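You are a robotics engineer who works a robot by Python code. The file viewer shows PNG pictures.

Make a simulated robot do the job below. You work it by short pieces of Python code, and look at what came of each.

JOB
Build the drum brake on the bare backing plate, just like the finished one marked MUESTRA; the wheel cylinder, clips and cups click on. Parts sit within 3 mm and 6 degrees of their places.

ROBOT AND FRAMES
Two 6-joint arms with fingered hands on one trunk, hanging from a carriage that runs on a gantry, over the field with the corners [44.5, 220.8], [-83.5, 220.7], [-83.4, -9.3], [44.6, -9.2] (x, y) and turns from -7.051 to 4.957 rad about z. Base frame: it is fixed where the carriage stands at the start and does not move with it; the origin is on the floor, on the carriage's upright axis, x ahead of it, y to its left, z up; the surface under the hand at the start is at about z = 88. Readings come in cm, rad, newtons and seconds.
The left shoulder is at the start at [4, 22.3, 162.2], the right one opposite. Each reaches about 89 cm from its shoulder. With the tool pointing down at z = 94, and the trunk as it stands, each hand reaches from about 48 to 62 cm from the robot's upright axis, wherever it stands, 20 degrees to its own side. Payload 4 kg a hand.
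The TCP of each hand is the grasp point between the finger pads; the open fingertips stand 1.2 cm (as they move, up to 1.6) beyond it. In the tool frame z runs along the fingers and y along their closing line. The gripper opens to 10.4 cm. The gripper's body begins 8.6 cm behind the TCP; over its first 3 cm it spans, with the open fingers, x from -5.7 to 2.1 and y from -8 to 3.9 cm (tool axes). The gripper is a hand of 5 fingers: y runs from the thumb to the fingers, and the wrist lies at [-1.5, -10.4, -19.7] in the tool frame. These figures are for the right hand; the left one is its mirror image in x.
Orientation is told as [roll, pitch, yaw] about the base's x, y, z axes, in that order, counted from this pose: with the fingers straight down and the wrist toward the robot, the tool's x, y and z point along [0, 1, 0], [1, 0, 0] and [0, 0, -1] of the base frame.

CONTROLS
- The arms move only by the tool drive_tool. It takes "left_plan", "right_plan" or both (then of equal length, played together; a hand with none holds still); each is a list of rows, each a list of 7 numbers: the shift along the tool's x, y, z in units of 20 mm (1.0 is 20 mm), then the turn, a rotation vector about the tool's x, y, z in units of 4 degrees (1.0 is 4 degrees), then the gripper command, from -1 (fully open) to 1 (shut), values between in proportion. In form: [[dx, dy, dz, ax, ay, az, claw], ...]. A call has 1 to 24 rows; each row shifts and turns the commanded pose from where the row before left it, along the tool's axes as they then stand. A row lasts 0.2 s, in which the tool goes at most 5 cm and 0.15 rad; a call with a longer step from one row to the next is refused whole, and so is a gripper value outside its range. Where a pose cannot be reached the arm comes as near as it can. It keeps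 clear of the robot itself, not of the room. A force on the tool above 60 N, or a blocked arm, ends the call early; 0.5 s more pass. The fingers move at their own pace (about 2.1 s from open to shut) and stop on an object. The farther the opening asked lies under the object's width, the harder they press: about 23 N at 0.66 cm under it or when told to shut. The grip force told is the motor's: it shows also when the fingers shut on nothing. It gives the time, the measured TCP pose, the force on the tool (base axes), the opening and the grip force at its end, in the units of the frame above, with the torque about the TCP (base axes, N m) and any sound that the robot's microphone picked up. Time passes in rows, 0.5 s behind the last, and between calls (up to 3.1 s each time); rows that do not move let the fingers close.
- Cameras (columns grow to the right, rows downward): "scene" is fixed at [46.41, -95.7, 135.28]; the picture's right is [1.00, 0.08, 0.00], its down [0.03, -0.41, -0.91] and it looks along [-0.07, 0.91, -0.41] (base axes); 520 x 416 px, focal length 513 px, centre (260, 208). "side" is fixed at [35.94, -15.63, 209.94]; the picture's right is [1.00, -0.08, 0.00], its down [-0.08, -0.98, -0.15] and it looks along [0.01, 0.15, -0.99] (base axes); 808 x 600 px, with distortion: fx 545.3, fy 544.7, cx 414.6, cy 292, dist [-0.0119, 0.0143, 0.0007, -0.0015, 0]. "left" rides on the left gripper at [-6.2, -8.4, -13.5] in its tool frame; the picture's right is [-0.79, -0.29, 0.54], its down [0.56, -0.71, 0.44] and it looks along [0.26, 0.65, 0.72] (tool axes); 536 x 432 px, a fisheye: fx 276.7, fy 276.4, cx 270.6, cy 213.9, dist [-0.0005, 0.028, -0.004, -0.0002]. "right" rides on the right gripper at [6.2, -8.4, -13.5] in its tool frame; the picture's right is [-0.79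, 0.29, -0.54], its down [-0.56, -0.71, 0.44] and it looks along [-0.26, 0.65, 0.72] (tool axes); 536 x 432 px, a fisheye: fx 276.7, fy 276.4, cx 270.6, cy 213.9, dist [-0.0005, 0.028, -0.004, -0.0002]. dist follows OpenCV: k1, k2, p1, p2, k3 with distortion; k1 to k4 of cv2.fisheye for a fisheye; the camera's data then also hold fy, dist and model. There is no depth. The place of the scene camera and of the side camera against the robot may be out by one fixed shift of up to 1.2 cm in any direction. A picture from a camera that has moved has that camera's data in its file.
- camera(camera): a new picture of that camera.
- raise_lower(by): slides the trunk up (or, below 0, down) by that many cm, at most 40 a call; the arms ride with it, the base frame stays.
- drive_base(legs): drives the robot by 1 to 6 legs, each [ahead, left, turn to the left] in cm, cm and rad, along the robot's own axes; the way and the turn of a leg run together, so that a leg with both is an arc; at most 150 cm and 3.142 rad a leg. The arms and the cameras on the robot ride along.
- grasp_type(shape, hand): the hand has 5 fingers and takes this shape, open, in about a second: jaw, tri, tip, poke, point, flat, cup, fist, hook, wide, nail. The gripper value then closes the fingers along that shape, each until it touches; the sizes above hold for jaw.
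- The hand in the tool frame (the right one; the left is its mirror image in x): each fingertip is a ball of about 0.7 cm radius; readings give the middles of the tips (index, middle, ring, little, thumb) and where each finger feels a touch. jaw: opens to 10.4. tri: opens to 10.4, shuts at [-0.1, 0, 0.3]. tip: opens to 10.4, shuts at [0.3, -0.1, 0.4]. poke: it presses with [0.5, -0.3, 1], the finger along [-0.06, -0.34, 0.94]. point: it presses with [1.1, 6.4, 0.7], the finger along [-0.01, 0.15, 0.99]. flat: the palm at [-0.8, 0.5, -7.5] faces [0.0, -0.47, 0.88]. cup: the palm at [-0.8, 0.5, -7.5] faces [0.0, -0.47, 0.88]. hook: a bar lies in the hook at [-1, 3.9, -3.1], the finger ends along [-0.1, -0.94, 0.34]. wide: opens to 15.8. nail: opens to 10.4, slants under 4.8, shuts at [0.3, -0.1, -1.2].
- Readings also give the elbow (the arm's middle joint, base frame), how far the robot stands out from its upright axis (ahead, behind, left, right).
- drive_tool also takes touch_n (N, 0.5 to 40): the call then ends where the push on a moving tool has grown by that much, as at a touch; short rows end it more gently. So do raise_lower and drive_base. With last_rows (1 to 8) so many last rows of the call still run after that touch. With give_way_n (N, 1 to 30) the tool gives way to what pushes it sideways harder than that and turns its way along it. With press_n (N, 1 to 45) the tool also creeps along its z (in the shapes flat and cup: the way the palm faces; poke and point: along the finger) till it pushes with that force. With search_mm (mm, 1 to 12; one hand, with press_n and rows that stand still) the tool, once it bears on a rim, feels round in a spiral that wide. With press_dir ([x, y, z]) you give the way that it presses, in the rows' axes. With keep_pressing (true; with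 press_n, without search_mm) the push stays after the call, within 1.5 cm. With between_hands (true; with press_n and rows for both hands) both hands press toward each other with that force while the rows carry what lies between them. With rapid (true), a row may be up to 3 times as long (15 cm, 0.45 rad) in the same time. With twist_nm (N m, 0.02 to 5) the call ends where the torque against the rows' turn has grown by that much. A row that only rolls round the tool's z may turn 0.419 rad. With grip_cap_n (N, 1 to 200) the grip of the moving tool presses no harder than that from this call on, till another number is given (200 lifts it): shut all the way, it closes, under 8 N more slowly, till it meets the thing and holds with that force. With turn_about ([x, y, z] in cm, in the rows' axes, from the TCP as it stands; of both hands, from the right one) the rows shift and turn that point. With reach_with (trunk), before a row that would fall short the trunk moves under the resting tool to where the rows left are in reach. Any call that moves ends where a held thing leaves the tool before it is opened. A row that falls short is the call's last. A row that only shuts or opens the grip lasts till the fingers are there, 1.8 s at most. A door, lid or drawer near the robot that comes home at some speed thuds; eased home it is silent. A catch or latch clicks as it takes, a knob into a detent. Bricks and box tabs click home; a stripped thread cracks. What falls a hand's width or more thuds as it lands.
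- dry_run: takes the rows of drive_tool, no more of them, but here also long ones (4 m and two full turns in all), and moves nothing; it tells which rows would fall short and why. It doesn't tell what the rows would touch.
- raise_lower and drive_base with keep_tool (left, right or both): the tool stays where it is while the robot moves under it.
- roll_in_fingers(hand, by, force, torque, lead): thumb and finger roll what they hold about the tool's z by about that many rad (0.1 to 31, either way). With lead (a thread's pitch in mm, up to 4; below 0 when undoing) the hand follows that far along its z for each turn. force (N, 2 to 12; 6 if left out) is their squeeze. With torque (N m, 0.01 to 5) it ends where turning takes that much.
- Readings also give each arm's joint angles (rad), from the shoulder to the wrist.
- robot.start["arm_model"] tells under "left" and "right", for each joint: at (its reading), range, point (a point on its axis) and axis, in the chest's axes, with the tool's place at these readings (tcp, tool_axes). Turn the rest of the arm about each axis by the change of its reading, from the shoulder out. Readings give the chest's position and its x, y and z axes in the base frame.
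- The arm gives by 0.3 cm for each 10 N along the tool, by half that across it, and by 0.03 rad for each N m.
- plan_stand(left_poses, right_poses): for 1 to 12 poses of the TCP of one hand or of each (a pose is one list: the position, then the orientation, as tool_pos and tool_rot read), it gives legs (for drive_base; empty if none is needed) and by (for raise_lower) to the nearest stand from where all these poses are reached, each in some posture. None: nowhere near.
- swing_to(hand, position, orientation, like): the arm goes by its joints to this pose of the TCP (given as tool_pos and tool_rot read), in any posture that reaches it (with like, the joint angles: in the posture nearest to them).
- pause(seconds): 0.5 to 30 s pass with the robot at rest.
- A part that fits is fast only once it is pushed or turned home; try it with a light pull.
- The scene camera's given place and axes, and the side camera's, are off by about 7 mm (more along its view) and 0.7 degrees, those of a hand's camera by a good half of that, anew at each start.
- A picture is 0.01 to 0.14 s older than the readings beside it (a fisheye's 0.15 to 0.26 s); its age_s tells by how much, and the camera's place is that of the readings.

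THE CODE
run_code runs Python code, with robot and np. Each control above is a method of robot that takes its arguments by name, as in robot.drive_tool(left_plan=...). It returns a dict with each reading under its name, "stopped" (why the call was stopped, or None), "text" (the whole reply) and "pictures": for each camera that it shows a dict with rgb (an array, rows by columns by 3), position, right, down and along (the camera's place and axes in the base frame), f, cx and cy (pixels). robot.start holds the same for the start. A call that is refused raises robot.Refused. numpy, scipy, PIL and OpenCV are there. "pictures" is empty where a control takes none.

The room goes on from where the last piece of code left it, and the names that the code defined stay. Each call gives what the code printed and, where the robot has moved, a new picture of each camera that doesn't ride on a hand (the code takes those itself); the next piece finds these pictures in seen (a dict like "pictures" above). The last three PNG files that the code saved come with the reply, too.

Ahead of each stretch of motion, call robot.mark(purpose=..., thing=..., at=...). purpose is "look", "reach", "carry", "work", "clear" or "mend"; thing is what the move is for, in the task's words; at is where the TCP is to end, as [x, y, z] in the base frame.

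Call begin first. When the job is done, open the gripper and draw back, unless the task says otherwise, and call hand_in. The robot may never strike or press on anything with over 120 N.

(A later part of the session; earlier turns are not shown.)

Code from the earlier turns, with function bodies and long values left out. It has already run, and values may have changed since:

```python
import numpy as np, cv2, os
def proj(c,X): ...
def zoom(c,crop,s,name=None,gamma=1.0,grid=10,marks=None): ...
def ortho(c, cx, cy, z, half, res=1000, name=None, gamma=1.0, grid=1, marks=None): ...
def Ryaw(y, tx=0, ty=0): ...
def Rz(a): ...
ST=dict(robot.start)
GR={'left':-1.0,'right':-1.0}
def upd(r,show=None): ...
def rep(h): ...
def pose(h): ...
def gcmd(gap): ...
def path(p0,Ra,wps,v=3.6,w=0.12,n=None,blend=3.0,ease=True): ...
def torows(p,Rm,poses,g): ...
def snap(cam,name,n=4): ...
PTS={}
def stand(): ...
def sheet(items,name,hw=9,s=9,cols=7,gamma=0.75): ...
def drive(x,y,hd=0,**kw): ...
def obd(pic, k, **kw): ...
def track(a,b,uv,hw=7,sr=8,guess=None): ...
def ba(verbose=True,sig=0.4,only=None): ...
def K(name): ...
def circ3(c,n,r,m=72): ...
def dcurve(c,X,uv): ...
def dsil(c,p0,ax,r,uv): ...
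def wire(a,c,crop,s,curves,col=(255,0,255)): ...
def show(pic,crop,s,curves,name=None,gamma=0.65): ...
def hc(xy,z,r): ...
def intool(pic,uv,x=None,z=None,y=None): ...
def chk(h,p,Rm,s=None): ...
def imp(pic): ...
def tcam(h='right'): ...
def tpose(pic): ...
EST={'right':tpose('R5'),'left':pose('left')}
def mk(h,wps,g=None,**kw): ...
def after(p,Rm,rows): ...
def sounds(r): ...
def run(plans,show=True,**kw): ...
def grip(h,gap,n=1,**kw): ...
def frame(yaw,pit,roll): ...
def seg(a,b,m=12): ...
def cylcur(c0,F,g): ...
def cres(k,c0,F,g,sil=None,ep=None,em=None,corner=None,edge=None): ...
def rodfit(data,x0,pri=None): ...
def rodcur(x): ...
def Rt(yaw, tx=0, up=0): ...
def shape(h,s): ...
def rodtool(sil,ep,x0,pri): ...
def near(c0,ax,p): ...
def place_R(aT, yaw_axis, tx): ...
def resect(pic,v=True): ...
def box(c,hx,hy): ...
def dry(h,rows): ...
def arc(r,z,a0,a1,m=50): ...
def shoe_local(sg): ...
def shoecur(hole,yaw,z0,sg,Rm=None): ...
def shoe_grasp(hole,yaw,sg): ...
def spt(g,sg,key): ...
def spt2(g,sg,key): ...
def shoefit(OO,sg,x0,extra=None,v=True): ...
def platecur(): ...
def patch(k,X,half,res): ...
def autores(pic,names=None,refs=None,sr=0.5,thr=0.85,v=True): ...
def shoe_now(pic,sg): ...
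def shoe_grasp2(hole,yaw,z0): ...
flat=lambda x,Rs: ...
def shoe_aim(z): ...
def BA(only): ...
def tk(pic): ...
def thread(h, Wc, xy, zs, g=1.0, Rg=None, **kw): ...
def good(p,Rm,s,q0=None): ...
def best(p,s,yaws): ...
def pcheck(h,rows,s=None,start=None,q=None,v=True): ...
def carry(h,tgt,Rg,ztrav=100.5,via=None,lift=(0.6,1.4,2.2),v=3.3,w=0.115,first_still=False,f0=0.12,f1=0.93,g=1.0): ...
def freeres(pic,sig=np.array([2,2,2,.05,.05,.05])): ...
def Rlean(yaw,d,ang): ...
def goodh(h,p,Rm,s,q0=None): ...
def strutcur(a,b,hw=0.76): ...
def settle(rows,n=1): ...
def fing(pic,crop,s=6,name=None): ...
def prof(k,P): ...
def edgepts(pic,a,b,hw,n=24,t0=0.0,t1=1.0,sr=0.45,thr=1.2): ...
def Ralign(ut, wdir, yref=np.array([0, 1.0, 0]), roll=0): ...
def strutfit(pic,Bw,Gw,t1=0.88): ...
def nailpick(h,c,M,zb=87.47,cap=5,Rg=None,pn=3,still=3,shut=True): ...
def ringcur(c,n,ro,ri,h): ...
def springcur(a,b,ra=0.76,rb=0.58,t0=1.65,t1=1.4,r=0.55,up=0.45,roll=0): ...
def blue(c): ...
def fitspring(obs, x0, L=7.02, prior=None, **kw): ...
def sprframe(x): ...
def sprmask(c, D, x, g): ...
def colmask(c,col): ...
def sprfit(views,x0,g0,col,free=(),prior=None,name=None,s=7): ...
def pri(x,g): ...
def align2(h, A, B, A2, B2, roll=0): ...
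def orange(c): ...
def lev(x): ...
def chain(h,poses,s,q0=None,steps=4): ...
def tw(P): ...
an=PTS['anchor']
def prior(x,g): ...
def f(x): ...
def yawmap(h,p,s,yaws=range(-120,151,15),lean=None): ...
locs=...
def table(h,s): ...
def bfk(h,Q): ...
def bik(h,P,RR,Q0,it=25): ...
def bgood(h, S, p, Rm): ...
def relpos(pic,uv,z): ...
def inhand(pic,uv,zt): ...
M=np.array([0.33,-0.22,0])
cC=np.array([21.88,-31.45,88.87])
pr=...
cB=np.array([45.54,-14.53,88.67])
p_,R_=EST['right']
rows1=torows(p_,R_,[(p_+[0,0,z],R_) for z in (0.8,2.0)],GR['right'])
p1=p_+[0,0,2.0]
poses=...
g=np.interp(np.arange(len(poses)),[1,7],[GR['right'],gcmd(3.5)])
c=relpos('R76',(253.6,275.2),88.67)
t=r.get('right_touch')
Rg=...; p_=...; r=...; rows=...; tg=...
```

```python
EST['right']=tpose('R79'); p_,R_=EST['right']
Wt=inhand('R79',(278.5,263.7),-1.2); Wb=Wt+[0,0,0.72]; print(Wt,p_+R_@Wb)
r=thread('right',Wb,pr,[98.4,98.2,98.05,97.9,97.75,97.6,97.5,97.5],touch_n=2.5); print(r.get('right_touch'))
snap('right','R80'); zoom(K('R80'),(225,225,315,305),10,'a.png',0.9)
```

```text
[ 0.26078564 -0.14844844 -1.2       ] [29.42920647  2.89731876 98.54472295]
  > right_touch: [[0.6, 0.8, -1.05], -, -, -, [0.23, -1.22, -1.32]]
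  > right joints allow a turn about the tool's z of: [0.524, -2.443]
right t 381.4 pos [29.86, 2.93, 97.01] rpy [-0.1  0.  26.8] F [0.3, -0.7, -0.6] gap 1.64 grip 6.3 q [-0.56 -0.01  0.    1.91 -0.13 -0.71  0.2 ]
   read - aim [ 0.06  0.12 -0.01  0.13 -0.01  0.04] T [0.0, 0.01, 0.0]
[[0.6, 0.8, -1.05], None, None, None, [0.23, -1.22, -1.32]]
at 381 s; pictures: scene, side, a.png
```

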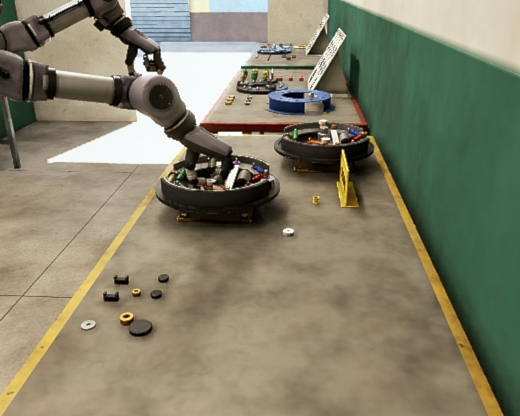

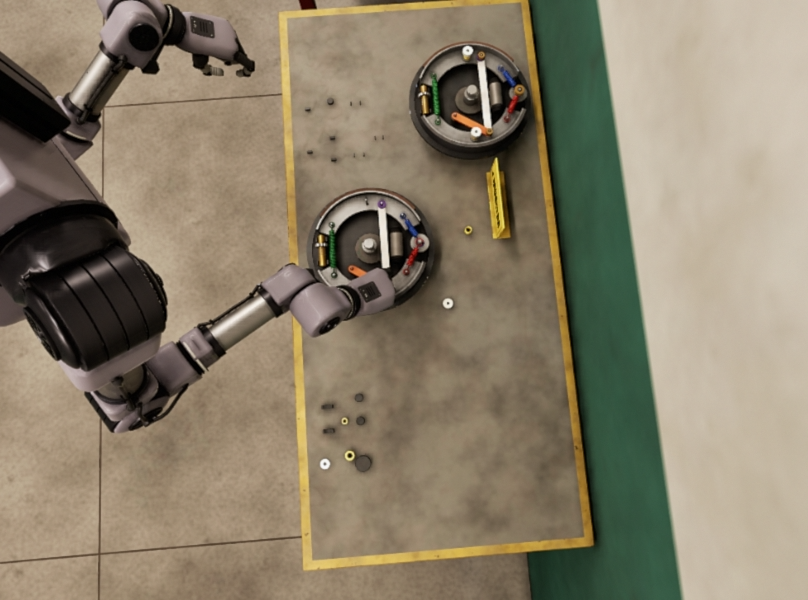

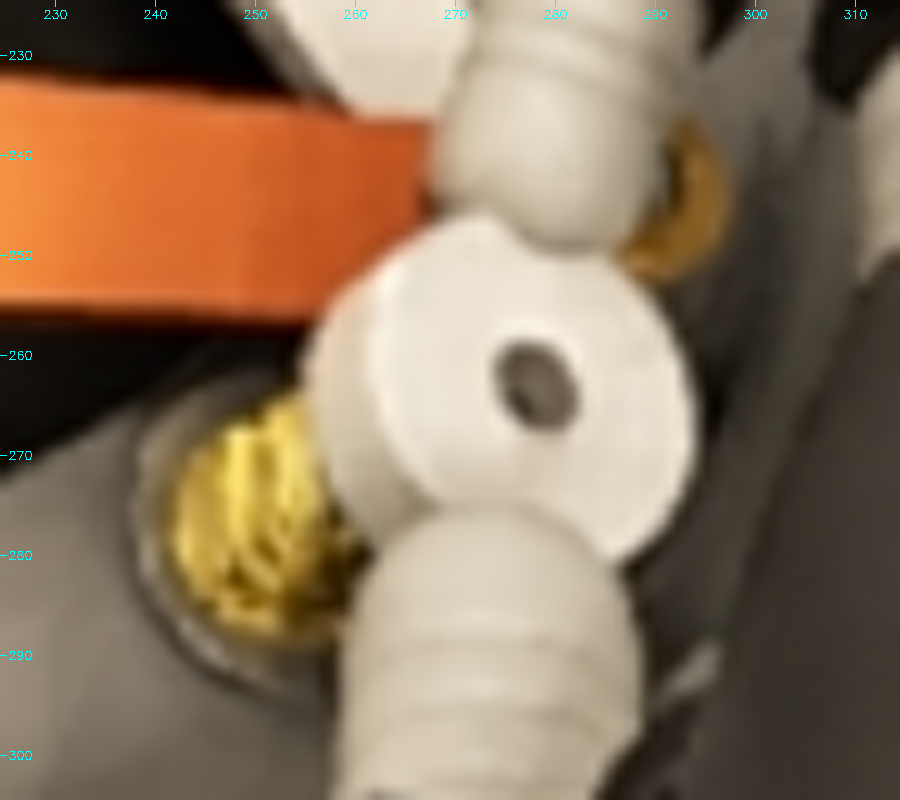

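```python
robot.mark(purpose='work',thing='white cup',at=[29.85,2.9,96.5])
r=thread('right',Wb,pr,[97.4,97.3,97.2,97.1,97.0,96.9,96.8,96.8],touch_n=6,grip_cap_n=10); print(r.get('right_touch'))
snap('right','R81'); zoom(K('R81'),(225,225,315,305),10,'a.png',0.9)
```

```text
STOPPED: stopped in row 7 (right hand): the force on the tool changed by as much as was asked; the commanded pose now lies on the row's line, as far along as the tool got
  > right_touch: [[0.36, 0.76, -0.91], -, -, -, [0.2, -1.26, -1.27]]
  > right joints allow a turn about the tool's z of: [0.524, -2.443]
  > heard: snap
  > stopped in row 7 (right hand): the force on the tool changed by as much as was asked; the commanded pose now lies on the row's line, as far along as the tool got
right t 383.3 pos [29.91, 2.85, 96.79] rpy [-0.1  0.  26.8] F [-0.2, 0.6, 1.8] gap 1.67 grip 10.1 q [-0.55 -0.    0.    1.89 -0.13 -0.7   0.2 ]
   read - aim [ 0.11  0.04  0.47  0.13 -0.01  0.04] T [0.07, -0.04, -0.02]
[[0.36, 0.76, -0.91], None, None, None, [0.2, -1.26, -1.27]]
at 383 s; pictures: scene, side, a.png
```

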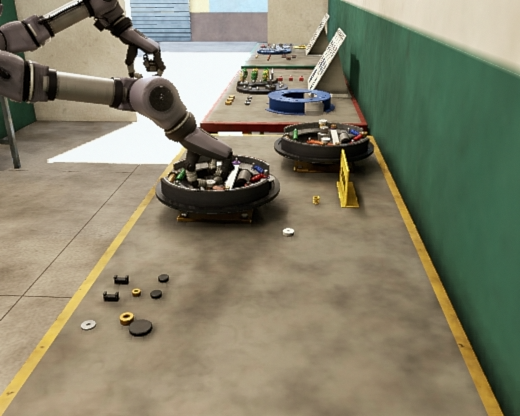

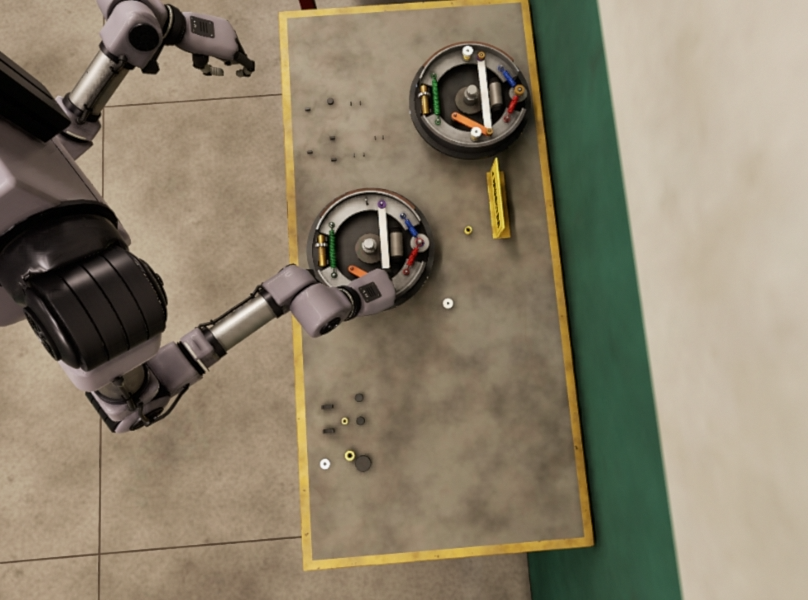

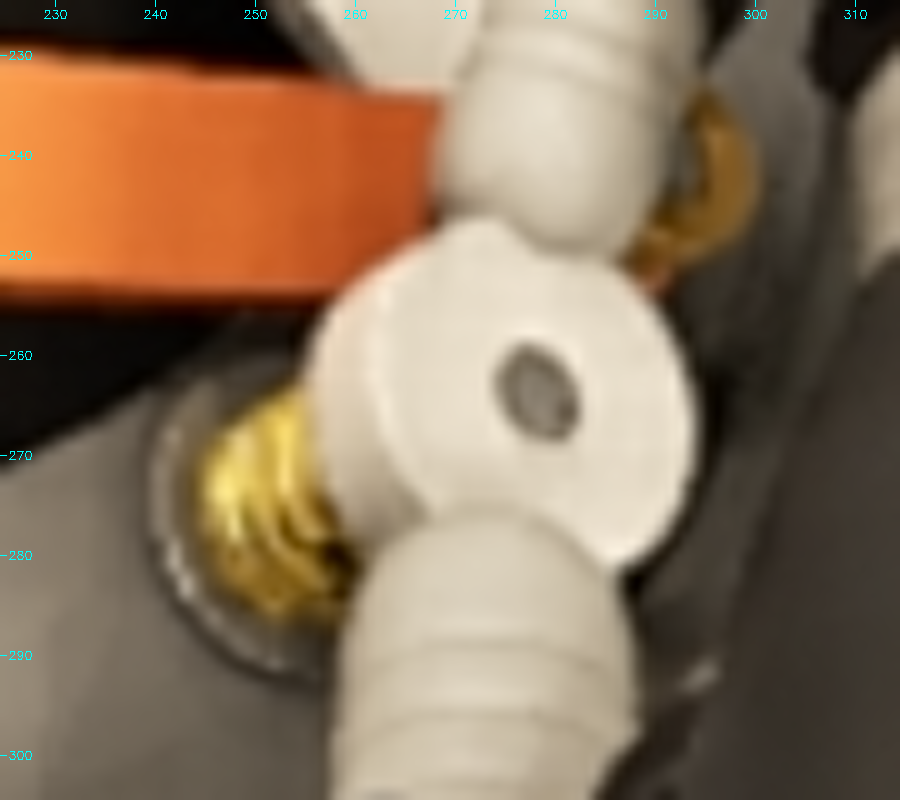

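```python
S=np.array([(x_,y_,z_,hd) for x_ in (-24,-20,-16,-12,-8,-4) for y_ in (14,18,22,26,30,34,38) for z_ in (150,153,156.5) for hd in (20,26,33,40,46)],float)
def G(n,y,z=None):
    p=np.array(locs[n]); 
    if z is not None: p[2]=z
    return bgood('right',S,p,Ryaw(y))
o1={'clipC':np.minimum(G('clipC',-110),G('clipC',-110,94)),'anch':np.minimum(G('anch',-60),G('anch',-60,100)),'clipB':np.minimum(G('clipB',-100),G('clipB',-100,94)),'rd':np.minimum(G('rd',-50,95.4),G('rd',-50,100)),'washB':G('washB',-90),'pinL':np.minimum(G('pinL',0),G('pinL',0,101)),'yelA':G('yelA',-50),'cupA':G('cupA',20)}
o2={'clipC':np.minimum(G('clipC',68),G('clipC',68,94)),'anch':np.minimum(G('anch',60),G('anch',60,100)),'clipB':np.minimum(G('clipB',85),G('clipB',85,94)),'rd':np.minimum(G('rd',130,95.4),G('rd',130,100)),'washB':G('washB',100),'pinL':np.minimum(G('pinL',100),G('pinL',100,101)),'yelA':np.maximum(G('yelA',-50),G('yelA',120)),'cupA':G('cupA',50)}
for o in (o1,o2):
  for keys in (list(o),list(o)[:6]):
    sc=np.min([o[k_] for k_ in keys],0); print(keys)
    for i in np.argsort(-sc)[:4]: print('  ',S[i],round(sc[i],2),{n:round(float(v[i]),2) for n,v in o.items()})
```

```text
['clipC', 'anch', 'clipB', 'rd', 'washB', 'pinL', 'yelA', 'cupA']
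   [-16.  38. 150.  26.] 0.21 {'clipC': 0.32, 'anch': 0.41, 'clipB': 0.23, 'rd': 0.21, 'washB': 0.48, 'pinL': 0.35, 'yelA': 0.24, 'cupA': 0.39}
   [-12.  38. 153.  26.] 0.15 {'clipC': 0.21, 'anch': 0.47, 'clipB': 0.26, 'rd': 0.15, 'washB': 0.38, 'pinL': 0.28, 'yelA': 0.31, 'cupA': 0.31}
   [-16.  34. 153.  33.] 0.14 {'clipC': 0.32, 'anch': 0.42, 'clipB': 0.19, 'rd': 0.23, 'washB': 0.42, 'pinL': 0.33, 'yelA': 0.14, 'cupA': 0.25}
   [-12.   34.  156.5  33. ] 0.1 {'clipC': 0.1, 'anch': 0.47, 'clipB': 0.25, 'rd': 0.16, 'washB': 0.29, 'pinL': 0.25, 'yelA': 0.14, 'cupA': 0.18}
['clipC', 'anch', 'clipB', 'rd', 'washB', 'pinL']
   [-24.   22.  156.5  46. ] 0.32 {'clipC': 0.33, 'anch': 0.46, 'clipB': 0.32, 'rd': 0.32, 'washB': 0.44, 'pinL': 0.36, 'yelA': -1.0, 'cupA': 0.16}
   [-24.  26. 153.  40.] 0.29 {'clipC': 0.36, 'anch': 0.42, 'clipB': 0.29, 'rd': 0.29, 'washB': 0.4, 'pinL': 0.37, 'yelA': -1.0, 'cupA': 0.26}
   [-24.   18.  156.5  46. ] 0.26 {'clipC': 0.31, 'anch': 0.46, 'clipB': 0.31, 'rd': 0.26, 'washB': 0.42, 'pinL': 0.28, 'yelA': -1.0, 'cupA': 0.16}
   [-24.  30. 150.  33.] 0.26 {'clipC': 0.45, 'anch': 0.41, 'clipB': 0.34, 'rd': 0.26, 'washB': 0.44, 'pinL': 0.35, 'yelA': -1.0, 'cupA': 0.39}
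['clipC', 'anch', 'clipB', 'rd', 'washB', 'pinL', 'yelA', 'cupA']
   [ -4.  14. 153.  26.] -0.84 {'clipC': -0.84, 'anch': 0.23, 'clipB': -0.81, 'rd': -0.01, 'washB': 0.32, 'pinL': -0.14, 'yelA': 0.03, 'cupA': 0.55}
   [ -4.  18. 153.  26.] -0.98 {'clipC': -0.98, 'anch': 0.37, 'clipB': -0.9, 'rd': 0.08, 'washB': 0.41, 'pinL': -0.02, 'yelA': 0.08, 'cupA': 0.57}
   [ -4.  18. 153.  20.] -1.0 {'clipC': -1.0, 'anch': 0.25, 'clipB': -0.97, 'rd': -0.03, 'washB': 0.51, 'pinL': -0.13, 'yelA': 0.02, 'cupA': 0.55}
   [-16.   26.  156.5  40. ] -1.0 {'clipC': -1.0, 'anch': 0.48, 'clipB': -1.0, 'rd': 0.46, 'washB': -1.0, 'pinL': 0.6, 'yelA': -1.0, 'cupA': 0.34}
['clipC', 'anch', 'clipB', 'rd', 'washB', 'pinL']
   [-24.  14. 150.  26.] 0.22 {'clipC': 0.54, 'anch': 0.43, 'clipB': 0.6, 'rd': 0.24, 'washB': 0.47, 'pinL': 0.22, 'yelA': -1.0, 'cupA': 0.02}
   [-20.  14. 153.  26.] 0.18 {'clipC': 0.5, 'anch': 0.4, 'clipB': 0.54, 'rd': 0.22, 'washB': 0.43, 'pinL': 0.18, 'yelA': -1.0, 'cupA': 0.32}
   [-20.  18. 150.  20.] 0.13 {'clipC': 0.48, 'anch': 0.38, 'clipB': 0.67, 'rd': 0.13, 'washB': 0.36, 'pinL': 0.14, 'yelA': -1.0, 'cupA': 0.37}
   [-16.   14.  156.5  26. ] 0.13 {'clipC': 0.35, 'anch': 0.37, 'clipB': 0.52, 'rd': 0.18, 'washB': 0.22, 'pinL': 0.13, 'yelA': -1.0, 'cupA': 0.37}
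at 383 s; pictures: none, as the robot has not moved
```

```python
robot.mark(purpose='clear',thing='white cup',at=[29.9,2.9,100.0])
r=grip('right',3.0,n=2); print(r.get('right_touch'))
EST['right']=(pose('right')[0],EST['right'][1]); p_,R_=EST['right']
Rg=Ryaw(-113); tg=np.r_[cC[:2],90.3]-Rg@M
rows1=torows(p_,R_,[(p_+[0,0,z],R_) for z in (0.8,2.0)],GR['right']); p1=p_+[0,0,2.0]
poses=path(p1,R_,[(np.array([30.2,1.0,100.8]),Ryaw(20)),(np.array([30,-14,100]),Ryaw(-40)),(np.r_[tg[:2]+[1.0,1.0],95],Ryaw(-106)),(tg,Rg)],v=3.6,w=0.135,blend=3)
g=np.interp(np.arange(len(poses)),[1,7],[GR['right'],gcmd(3.3)])
rows=settle(rows1+torows(p1,R_,poses,g),1); print(len(rows))
if pcheck('right',rows) and dry('right',rows):
    robot.mark(purpose='reach',thing='big clip',at=[float(tg[0]),float(tg[1]),87.5])
    r=run({'right':rows}); snap('right','R82'); print(ST['right_fingertips'])
    show('R82',(180,190,350,350),6,ringcur(np.r_[cC[:2],87.95],[0,0,1],1.1,0.5,0.92),'a.png',gamma=0.8)
    snap('side','S73',8); ortho(K('S73'),32,5,96.6,5,700,'b.png',0.7)
```

```text
> right_mean force: [-0.19, -0.09, 0.5]
  > right joints allow a turn about the tool's z of: [0.524, -2.443]
right t 385.0 pos [29.89, 2.84, 96.76] rpy [-0.1  0.  26.8] F [0.0, -0.2, 0.1] gap 3.14 grip 0.0 q [-0.55 -0.    0.    1.89 -0.13 -0.7   0.2 ]
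   read - aim [-0.02 -0.01 -0.03  0.    0.    0.  ] T [0.0, 0.0, 0.0]
None
24
ik ok True n 24 min margin 0.30  min q2 -0.00  min|q5| 0.73  min elbow 1.54  max step 0.18
  > right joints allow a turn about the tool's z of: [0.349, -1.745]
right t 390.2 pos [21.5, -31.5, 90.2] rpy [-1.00e-01  1.00e-01 -1.13e+02] F [-0.5, -0.3, 0.0] gap 3.29 grip 0.0 q [-0.67  0.45  0.    1.54  0.12 -1.44  2.7 ]
   read - aim [ 0.01  0.02 -0.1   0.08  0.03 -0.04] T [0.02, 0.05, -0.01]
[[0.85, 2.25, -1.3], [-0.98, -0.33, -4.68], [-2.67, -0.69, -5.62], [-4.21, -0.96, -6.19], [0.08, -2.43, -1.26]]
at 390 s; pictures: scene, side, a.png, b.png
```

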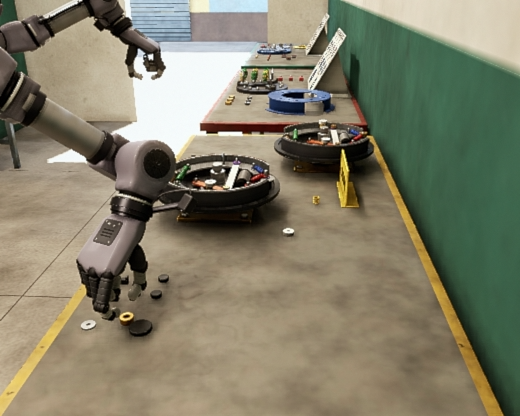

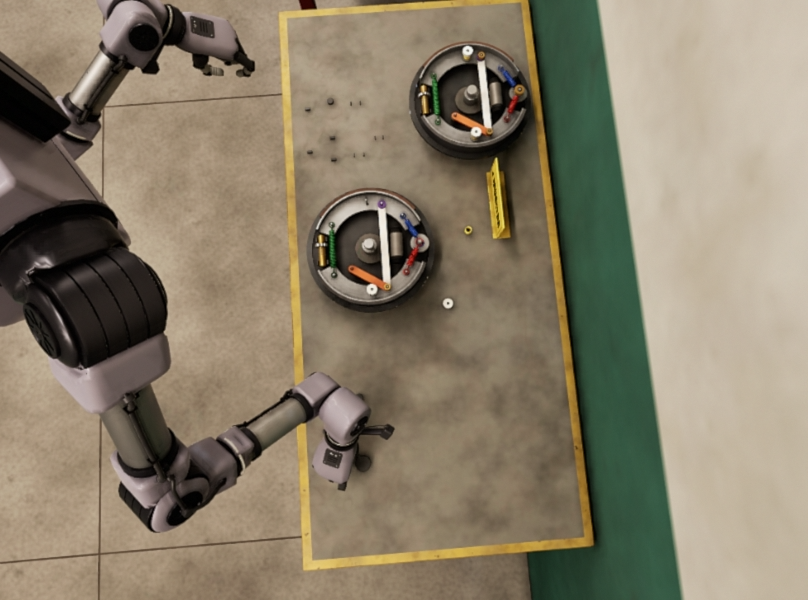

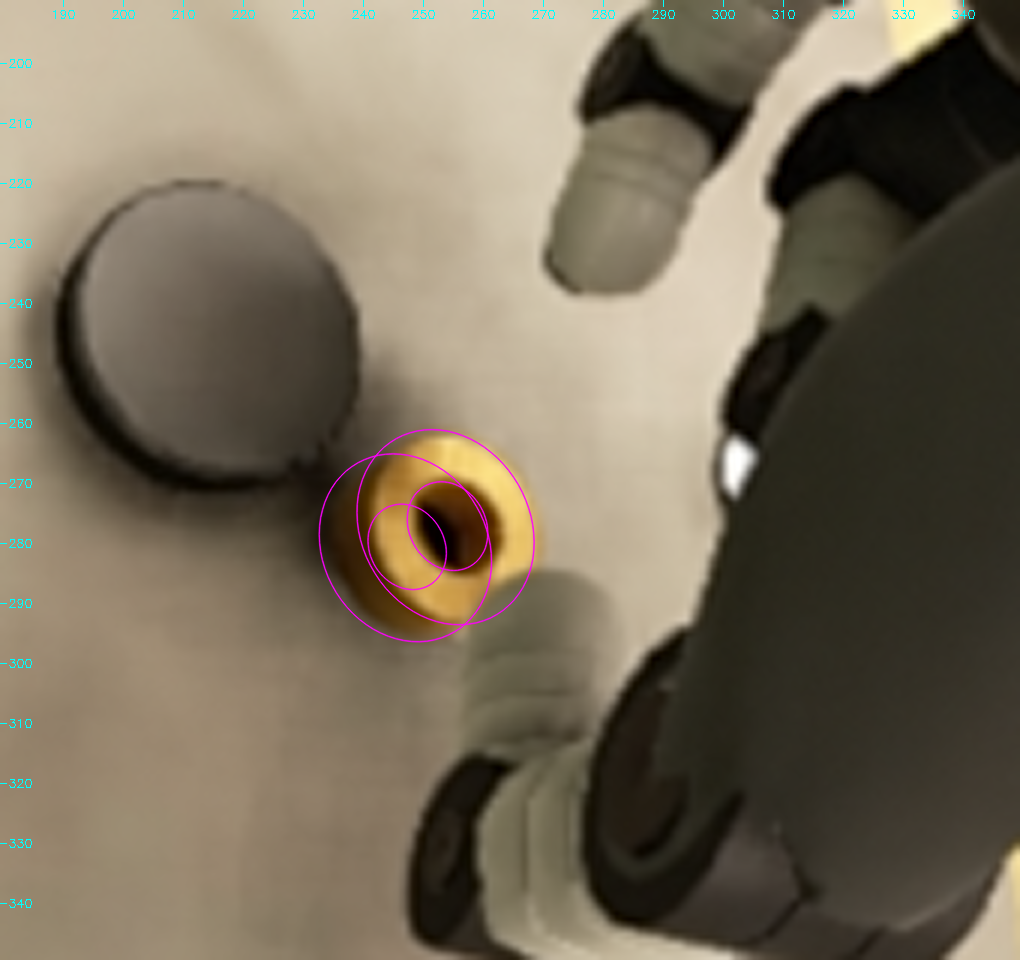

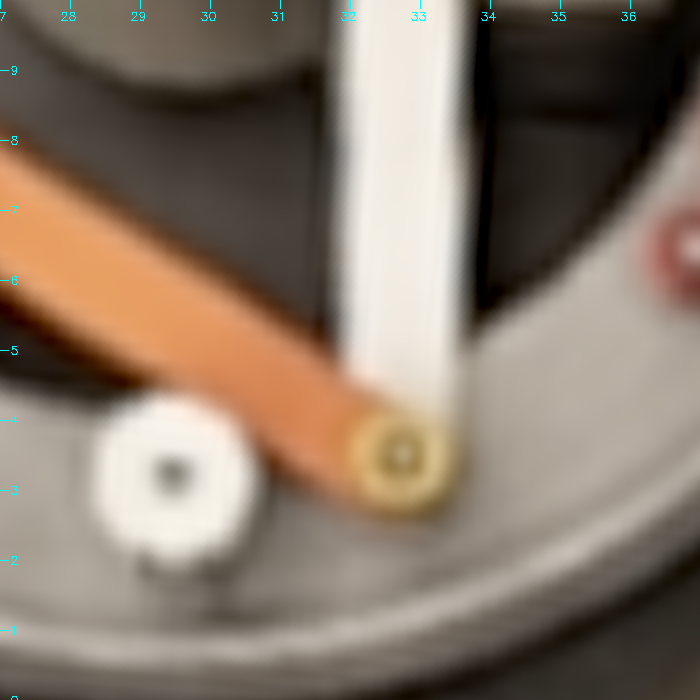

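```python
c=relpos('R82',(255.7,277.5),88.87); print(c,tpose('R82')[0],EST['right'][0])
r=nailpick('right',c,np.array([0.36,-0.2,0]),shut=False)
snap('right','R83'); zoom(K('R83'),(210,205,320,315),8,'a.png',0.8)
S=np.array([(x_,y_,z_,hd) for x_ in (-20,-18,-16,-14,-12) for y_ in (32,34,36,38,40) for z_ in (148,150,152,154) for hd in (24,27,30,33,36)],float)
o={'anch':np.minimum(G('anch',-13),G('anch',-13,100)),'clipB':np.minimum(G('clipB',-105),G('clipB',-105,94)),'rd':np.minimum(G('rd',-50,95.4),G('rd',-50,100)),'washB':G('washB',-90),'pinL':np.minimum(G('pinL',0),G('pinL',0,101)),'yelA':G('yelA',-50),'cupA':G('cupA',20)}
sc=np.min(list(o.values()),0)
for i in np.argsort(-sc)[:6]: print('  ',S[i],round(sc[i],2),{n:round(float(v[i]),2) for n,v in o.items()})
```

```text
[ 21.79766061 -31.36375178  88.8704146 ] [ 21.4527548  -31.59505589  90.2995854 ] [ 21.49027255 -31.5235698   90.3       ]
  > right joints allow a turn about the tool's z of: [0.524, -1.571]
  > right_mean force: [-0.22, -0.43, 0.39]
  > right_touch: [[1.07, 1.8, -0.44], -, -, -, [0.61, -2.0, -0.49]]
  > right joints allow a turn about the tool's z of: [0.524, -1.571]
right t 392.9 pos [21.39, -31.45, 87.44] rpy [-1.000e-01  1.000e-01 -1.129e+02] F [0.7, 0.6, 1.3] gap 3.29 grip 0.0 q [-0.6   0.4   0.    1.4   0.07 -1.37  2.67]
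   read - aim [ 0.   -0.04 -0.28  0.08  0.03  0.07] T [-0.02, -0.03, -0.04]
[[1.07, 1.8, -0.44], None, None, None, [0.61, -2.0, -0.49]]
   [-14.  40. 152.  27.] 0.26 {'anch': 0.68, 'clipB': 0.28, 'rd': 0.26, 'washB': 0.3, 'pinL': 0.4, 'yelA': 0.29, 'cupA': 0.34}
   [-16.  40. 150.  27.] 0.23 {'anch': 0.67, 'clipB': 0.23, 'rd': 0.28, 'washB': 0.42, 'pinL': 0.37, 'yelA': 0.29, 'cupA': 0.38}
   [-16.  38. 150.  27.] 0.22 {'anch': 0.66, 'clipB': 0.22, 'rd': 0.23, 'washB': 0.46, 'pinL': 0.37, 'yelA': 0.27, 'cupA': 0.37}
   [-12.  38. 154.  30.] 0.22 {'anch': 0.67, 'clipB': 0.23, 'rd': 0.22, 'washB': 0.28, 'pinL': 0.34, 'yelA': 0.34, 'cupA': 0.24}
   [-16.  40. 148.  24.] 0.21 {'anch': 0.63, 'clipB': 0.21, 'rd': 0.23, 'washB': 0.47, 'pinL': 0.33, 'yelA': 0.35, 'cupA': 0.44}
   [-14.  36. 154.  33.] 0.2 {'anch': 0.69, 'clipB': 0.2, 'rd': 0.24, 'washB': 0.34, 'pinL': 0.36, 'yelA': 0.25, 'cupA': 0.22}
at 393 s; pictures: scene, side, a.png
```

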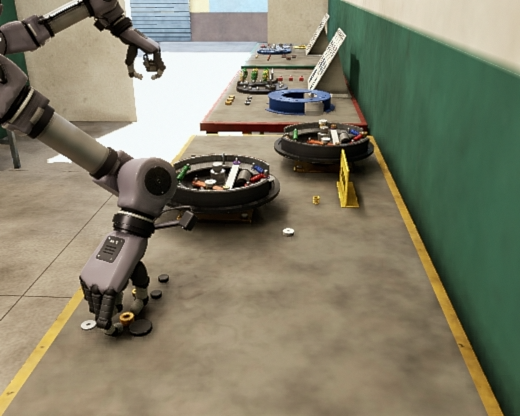

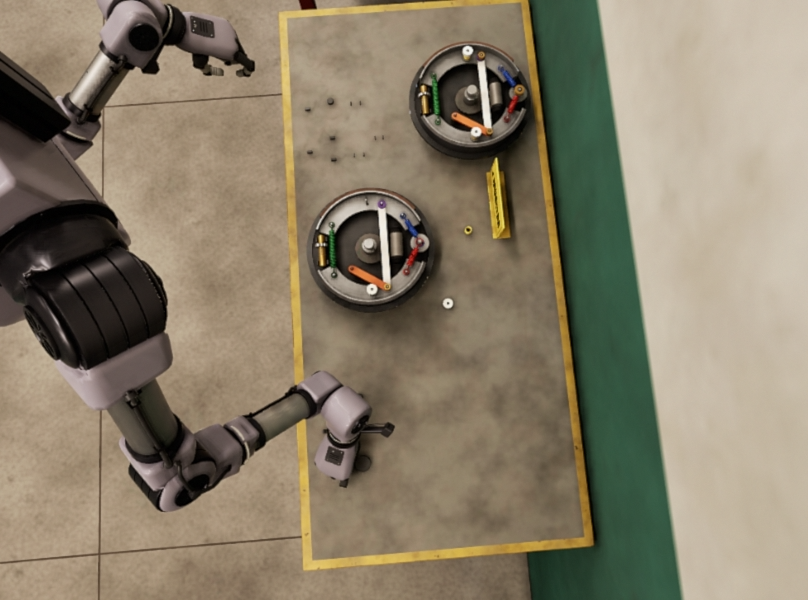

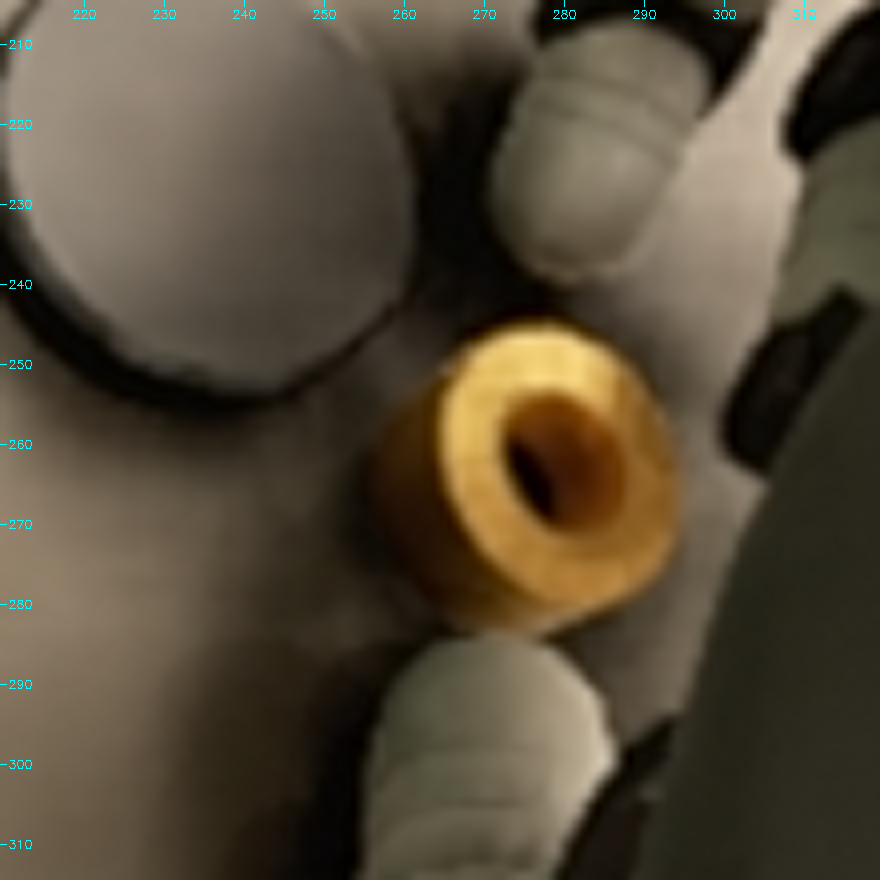

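```python
r=grip('right',0,n=6,grip_cap_n=6,press_n=3); print(ST['right_fingertips'],r.get('right_touch'))
snap('right','R84'); zoom(K('R84'),(230,215,320,315),8,'a.png',0.8)
t=r.get('right_touch')
NS=(-14,39,152.4,27.5); s0=stand()
def fromstand(p,Rm,s1,s0):
    Q=Rz(np.radians(s0[3]-s1[3])); return np.array(s0[:3])+Q@(np.array(p)-np.array(s1[:3])),Q@Rm
if t and t[0] is not None and t[4] is not None and ST['right_grasp_force']>3:
    Rg=Ryaw(-13); Wb=np.array([0.3,-0.17,-0.5]); tg=np.r_[an[:2],100.8]-Rg@Wb
    pm,Rm_=fromstand(tg,Rg,NS,s0); print(pm)
    robot.mark(purpose='carry',thing='big clip',at=[float(tg[0]),float(tg[1]),95.7])
    EST['right']=pose('right'); p_,R_=EST['right']
    poses=[(p_+[0,0,z],R_) for z in (0.6,1.5,2.6)]
    poses+=path(poses[-1][0],R_,[(p_+[2.5,2,8],Ryaw(-104)),(pm,Rm_)],v=3.6,w=0.125,blend=3)
    rows=torows(p_,R_,poses,1.0)
    if pcheck('right',rows) and dry('right',rows):
        r=run({'right':rows}); print(r.get('right_touch'))
        drive(NS[0],NS[1],NS[3]); r=upd(robot.raise_lower(by=float(NS[2]-stand()[2]))); print(stand(),r.get('right_touch'))
        for h in('left','right'): EST[h]=pose(h); rep(h)
```

```text
> right_mean force: [0.33, 0.15, 2.58]
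  > right_touch: [[0.6, 1.07, -0.99], -, -, -, [0.2, -1.33, -1.05]]
  > right joints allow a turn about the tool's z of: [0.524, -1.571]
right t 395.4 pos [21.48, -31.48, 87.45] rpy [ 1.000e-01 -1.000e-01 -1.129e+02] F [-1.3, -0.2, 4.0] gap 1.69 grip 5.5 q [-0.6   0.4   0.    1.4   0.07 -1.37  2.67]
   read - aim [ 0.09 -0.03  0.01 -0.15 -0.06  0.  ] T [0.01, -0.03, -0.01]
[[0.67, 1.24, -1.24], [-1.02, -0.28, -5.38], [-2.7, -0.45, -6.22], [-4.22, -0.79, -6.77], [0.14, -1.9, -1.43]] [[0.6, 1.07, -0.99], None, None, None, [0.2, -1.33, -1.05]]
[ 47.57337697  -9.75298579 104.36      ]
ik ok True n 21 min margin 0.30  min q2 0.41  min|q5| 1.02  min elbow 1.43  max step 0.12
  > right_touch: [[0.44, 0.92, -1.19], -, -, -, [0.11, -1.18, -1.3]]
  > right joints allow a turn about the tool's z of: [1.745, -2.793]
right t 400.1 pos [47.51, -9.76, 104.22] rpy [-0.2 -0.3 -6. ] F [-0.1, -0.4, 0.3] gap 1.64 grip 3.1 q [-0.38  0.55  0.    1.83 -0.05 -1.02  1.05]
   read - aim [-0.06 -0.01 -0.14 -0.21 -0.32 -0.11] T [0.0, 0.04, -0.04]
[[0.44, 0.92, -1.19], None, None, None, [0.11, -1.18, -1.3]]
stand [-14.1   39.16 156.52  27.22]
(-14.16, 39.29, 152.44, np.float64(27.213345537092717)) [[0.56, 0.81, -1.23], None, None, None, [0.08, -1.19, -1.36]]
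left t 403.7 pos [6.01, 72.83, 106.74] rpy [ 0.1  0.1 -4.6] F [0.2, 0.6, 0.4] gap 2.4 grip 0.1 q [-0.35 -0.04  0.    2.33  0.3  -1.43 -0.55]
right t 403.7 pos [40.18, 12.41, 100.03] rpy [ -0.1  -0.3 -13.5] F [0.1, 0.5, 0.4] gap 1.67 grip 3.0 q [-0.38  0.55  0.    1.83 -0.05 -1.02  1.05]
at 404 s; pictures: scene, side, a.png
```

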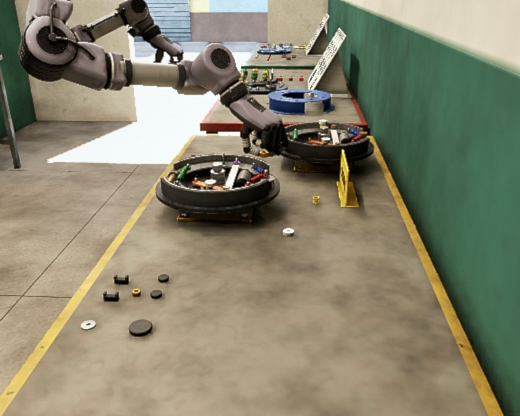

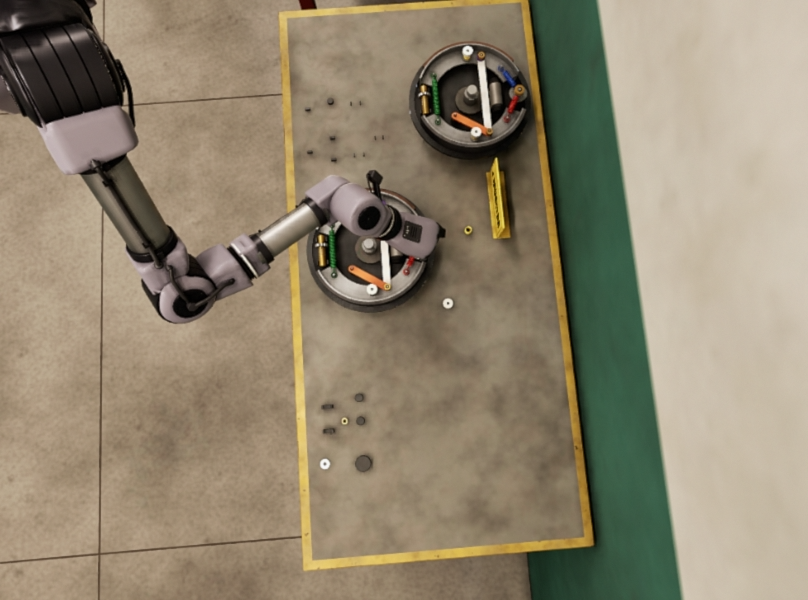

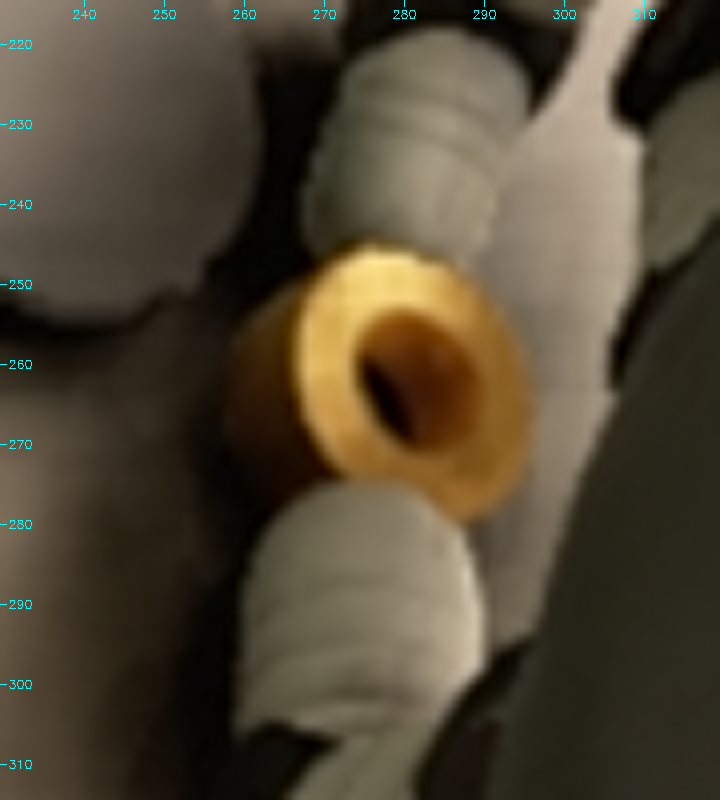

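```python
EST['right']=(pose('right')[0],Ryaw(-13.5)); p_,R_=EST['right']
Rg=Ryaw(-13); tg=np.r_[an[:2],98.0]-Rg@Wb
rows=settle(mk('right',[(tg,Rg)],n=4),2)
if pcheck('right',rows):
    r=run({'right':rows},touch_n=2.5); print(r.get('right_touch'))
    snap('right','R85'); snap('scene','C76')
    k=K('R85'); zoom(k,(0,0,536,432),2,'a.png',0.7,grid=20)
    nm=['pinL','rd_top','dk_top','rd_strut','spindle','anchor','cupA','s_cupR','s_post']
    sheet([('R85',n,proj(k,PTS[n])[0]) for n in nm],'sh.png',cols=9)
    zoom(k,(215,215,320,315),9,'b.png',0.8)
```

```text
ik ok True n 6 min margin 0.71  min q2 0.50  min|q5| 0.95  min elbow 1.73  max step 0.03
  > right_mean force: [-0.04, 0.21, -0.53]
  > right_touch: [[0.42, 0.78, -1.16], -, -, -, [0.12, -1.19, -1.27]]
  > right joints allow a turn about the tool's z of: [1.92, -2.967]
right t 405.4 pos [40.33, 12.32, 97.53] rpy [ -0.2  -0.2 -12.9] F [-0.2, 0.3, -0.4] gap 1.67 grip 2.9 q [-0.35  0.5   0.    1.73 -0.08 -0.94  1.02]
   read - aim [-0.09 -0.07  0.03 -0.22 -0.18  0.11] T [-0.02, 0.01, 0.03]
[[0.42, 0.78, -1.16], None, None, None, [0.12, -1.19, -1.27]]
at 405 s; pictures: scene, side, a.png, sh.png, b.png
```

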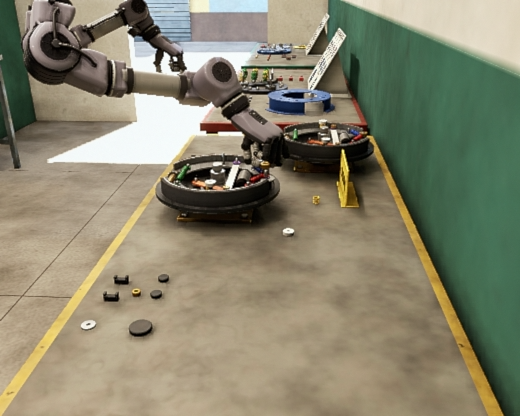

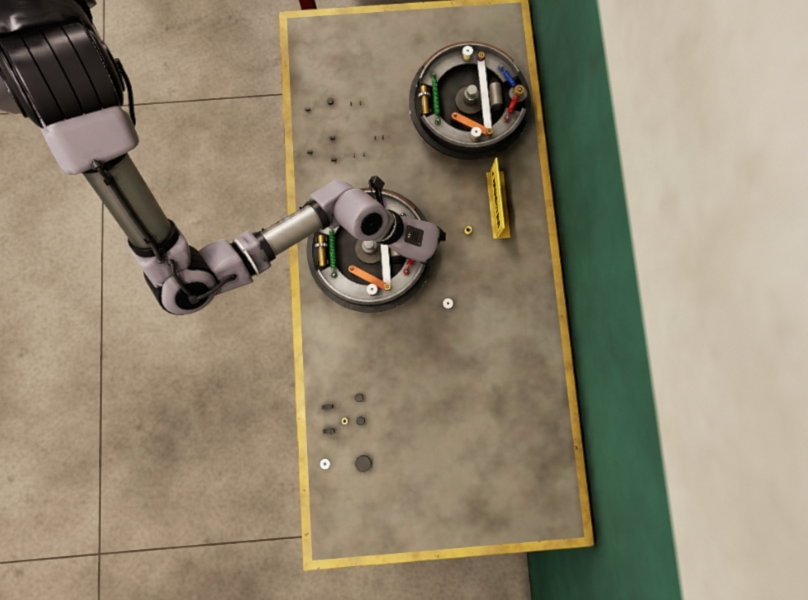

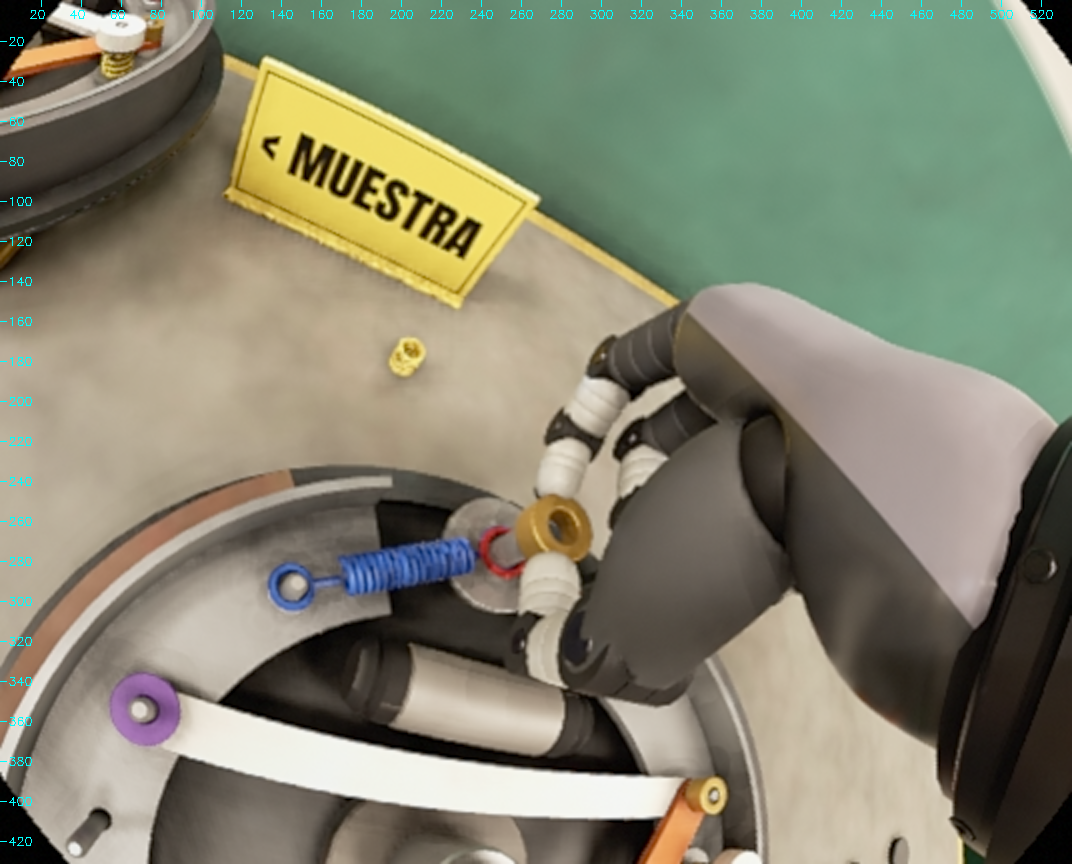

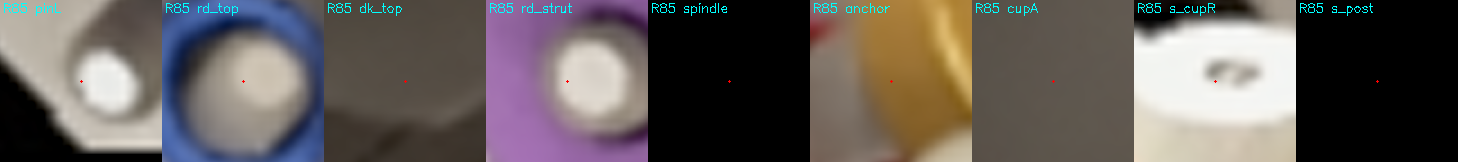

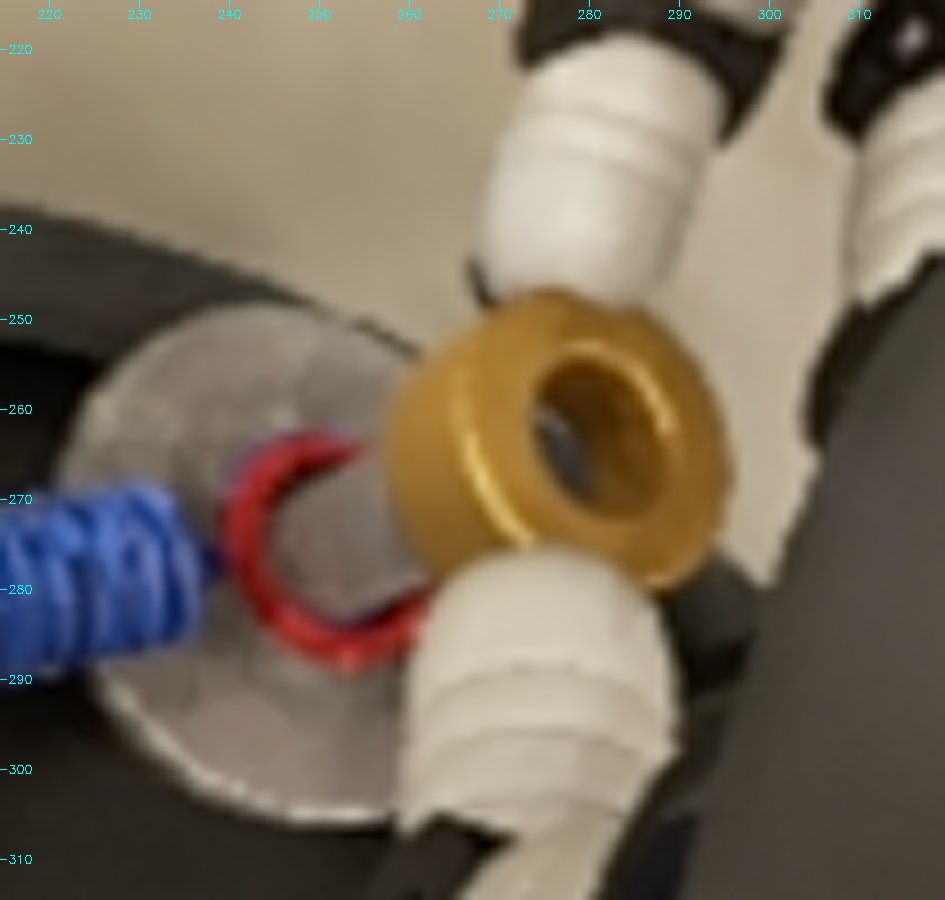

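```python
obd('R85',k,pinL=(24,3),rd_top=(24,-8),rd_strut=(24,-3),s_cupR=(17,-9)); resect('R85'); k=K('R85')
sheet([('R85','dk_strut',proj(k,PTS['dk_strut'])[0])],'sh.png',cols=1,hw=14)
EST['right']=tpose('R85'); p_,R_=EST['right']
Wt=inhand('R85',(281.0,263.3),-1.40); Wb=Wt+[0,0,0.92]; print(Wt,p_,p_+R_@Wb)
cur=ringcur(p_+R_@Wb,-R_[:,2],1.05,0.51,0.92)+[hc(an,96.0,0.45),hc(an,97.16,0.3),hc(an,95.45,2.05)]
show('R85',(215,235,310,315),10,cur,'a.png',gamma=0.8)
show('C76',(245,150,290,185),20,[cur[0],cur[2],cur[4],cur[5]],'b.png',gamma=0.7)
```

```text
R85 [-0.15  0.03 -0.01] [-0.04 -0.05 -0.03] {'pinL': 0.2, 's_cupR': 0.2, 'rd_top': 0.3, 'rd_strut': 0.1}
[ 0.21520656 -0.16687752 -1.4       ] [40.37615151 12.34551157 97.452926  ] [40.2605598  12.59441564 97.93172376]
at 405 s; pictures: sh.png, a.png, b.png
```

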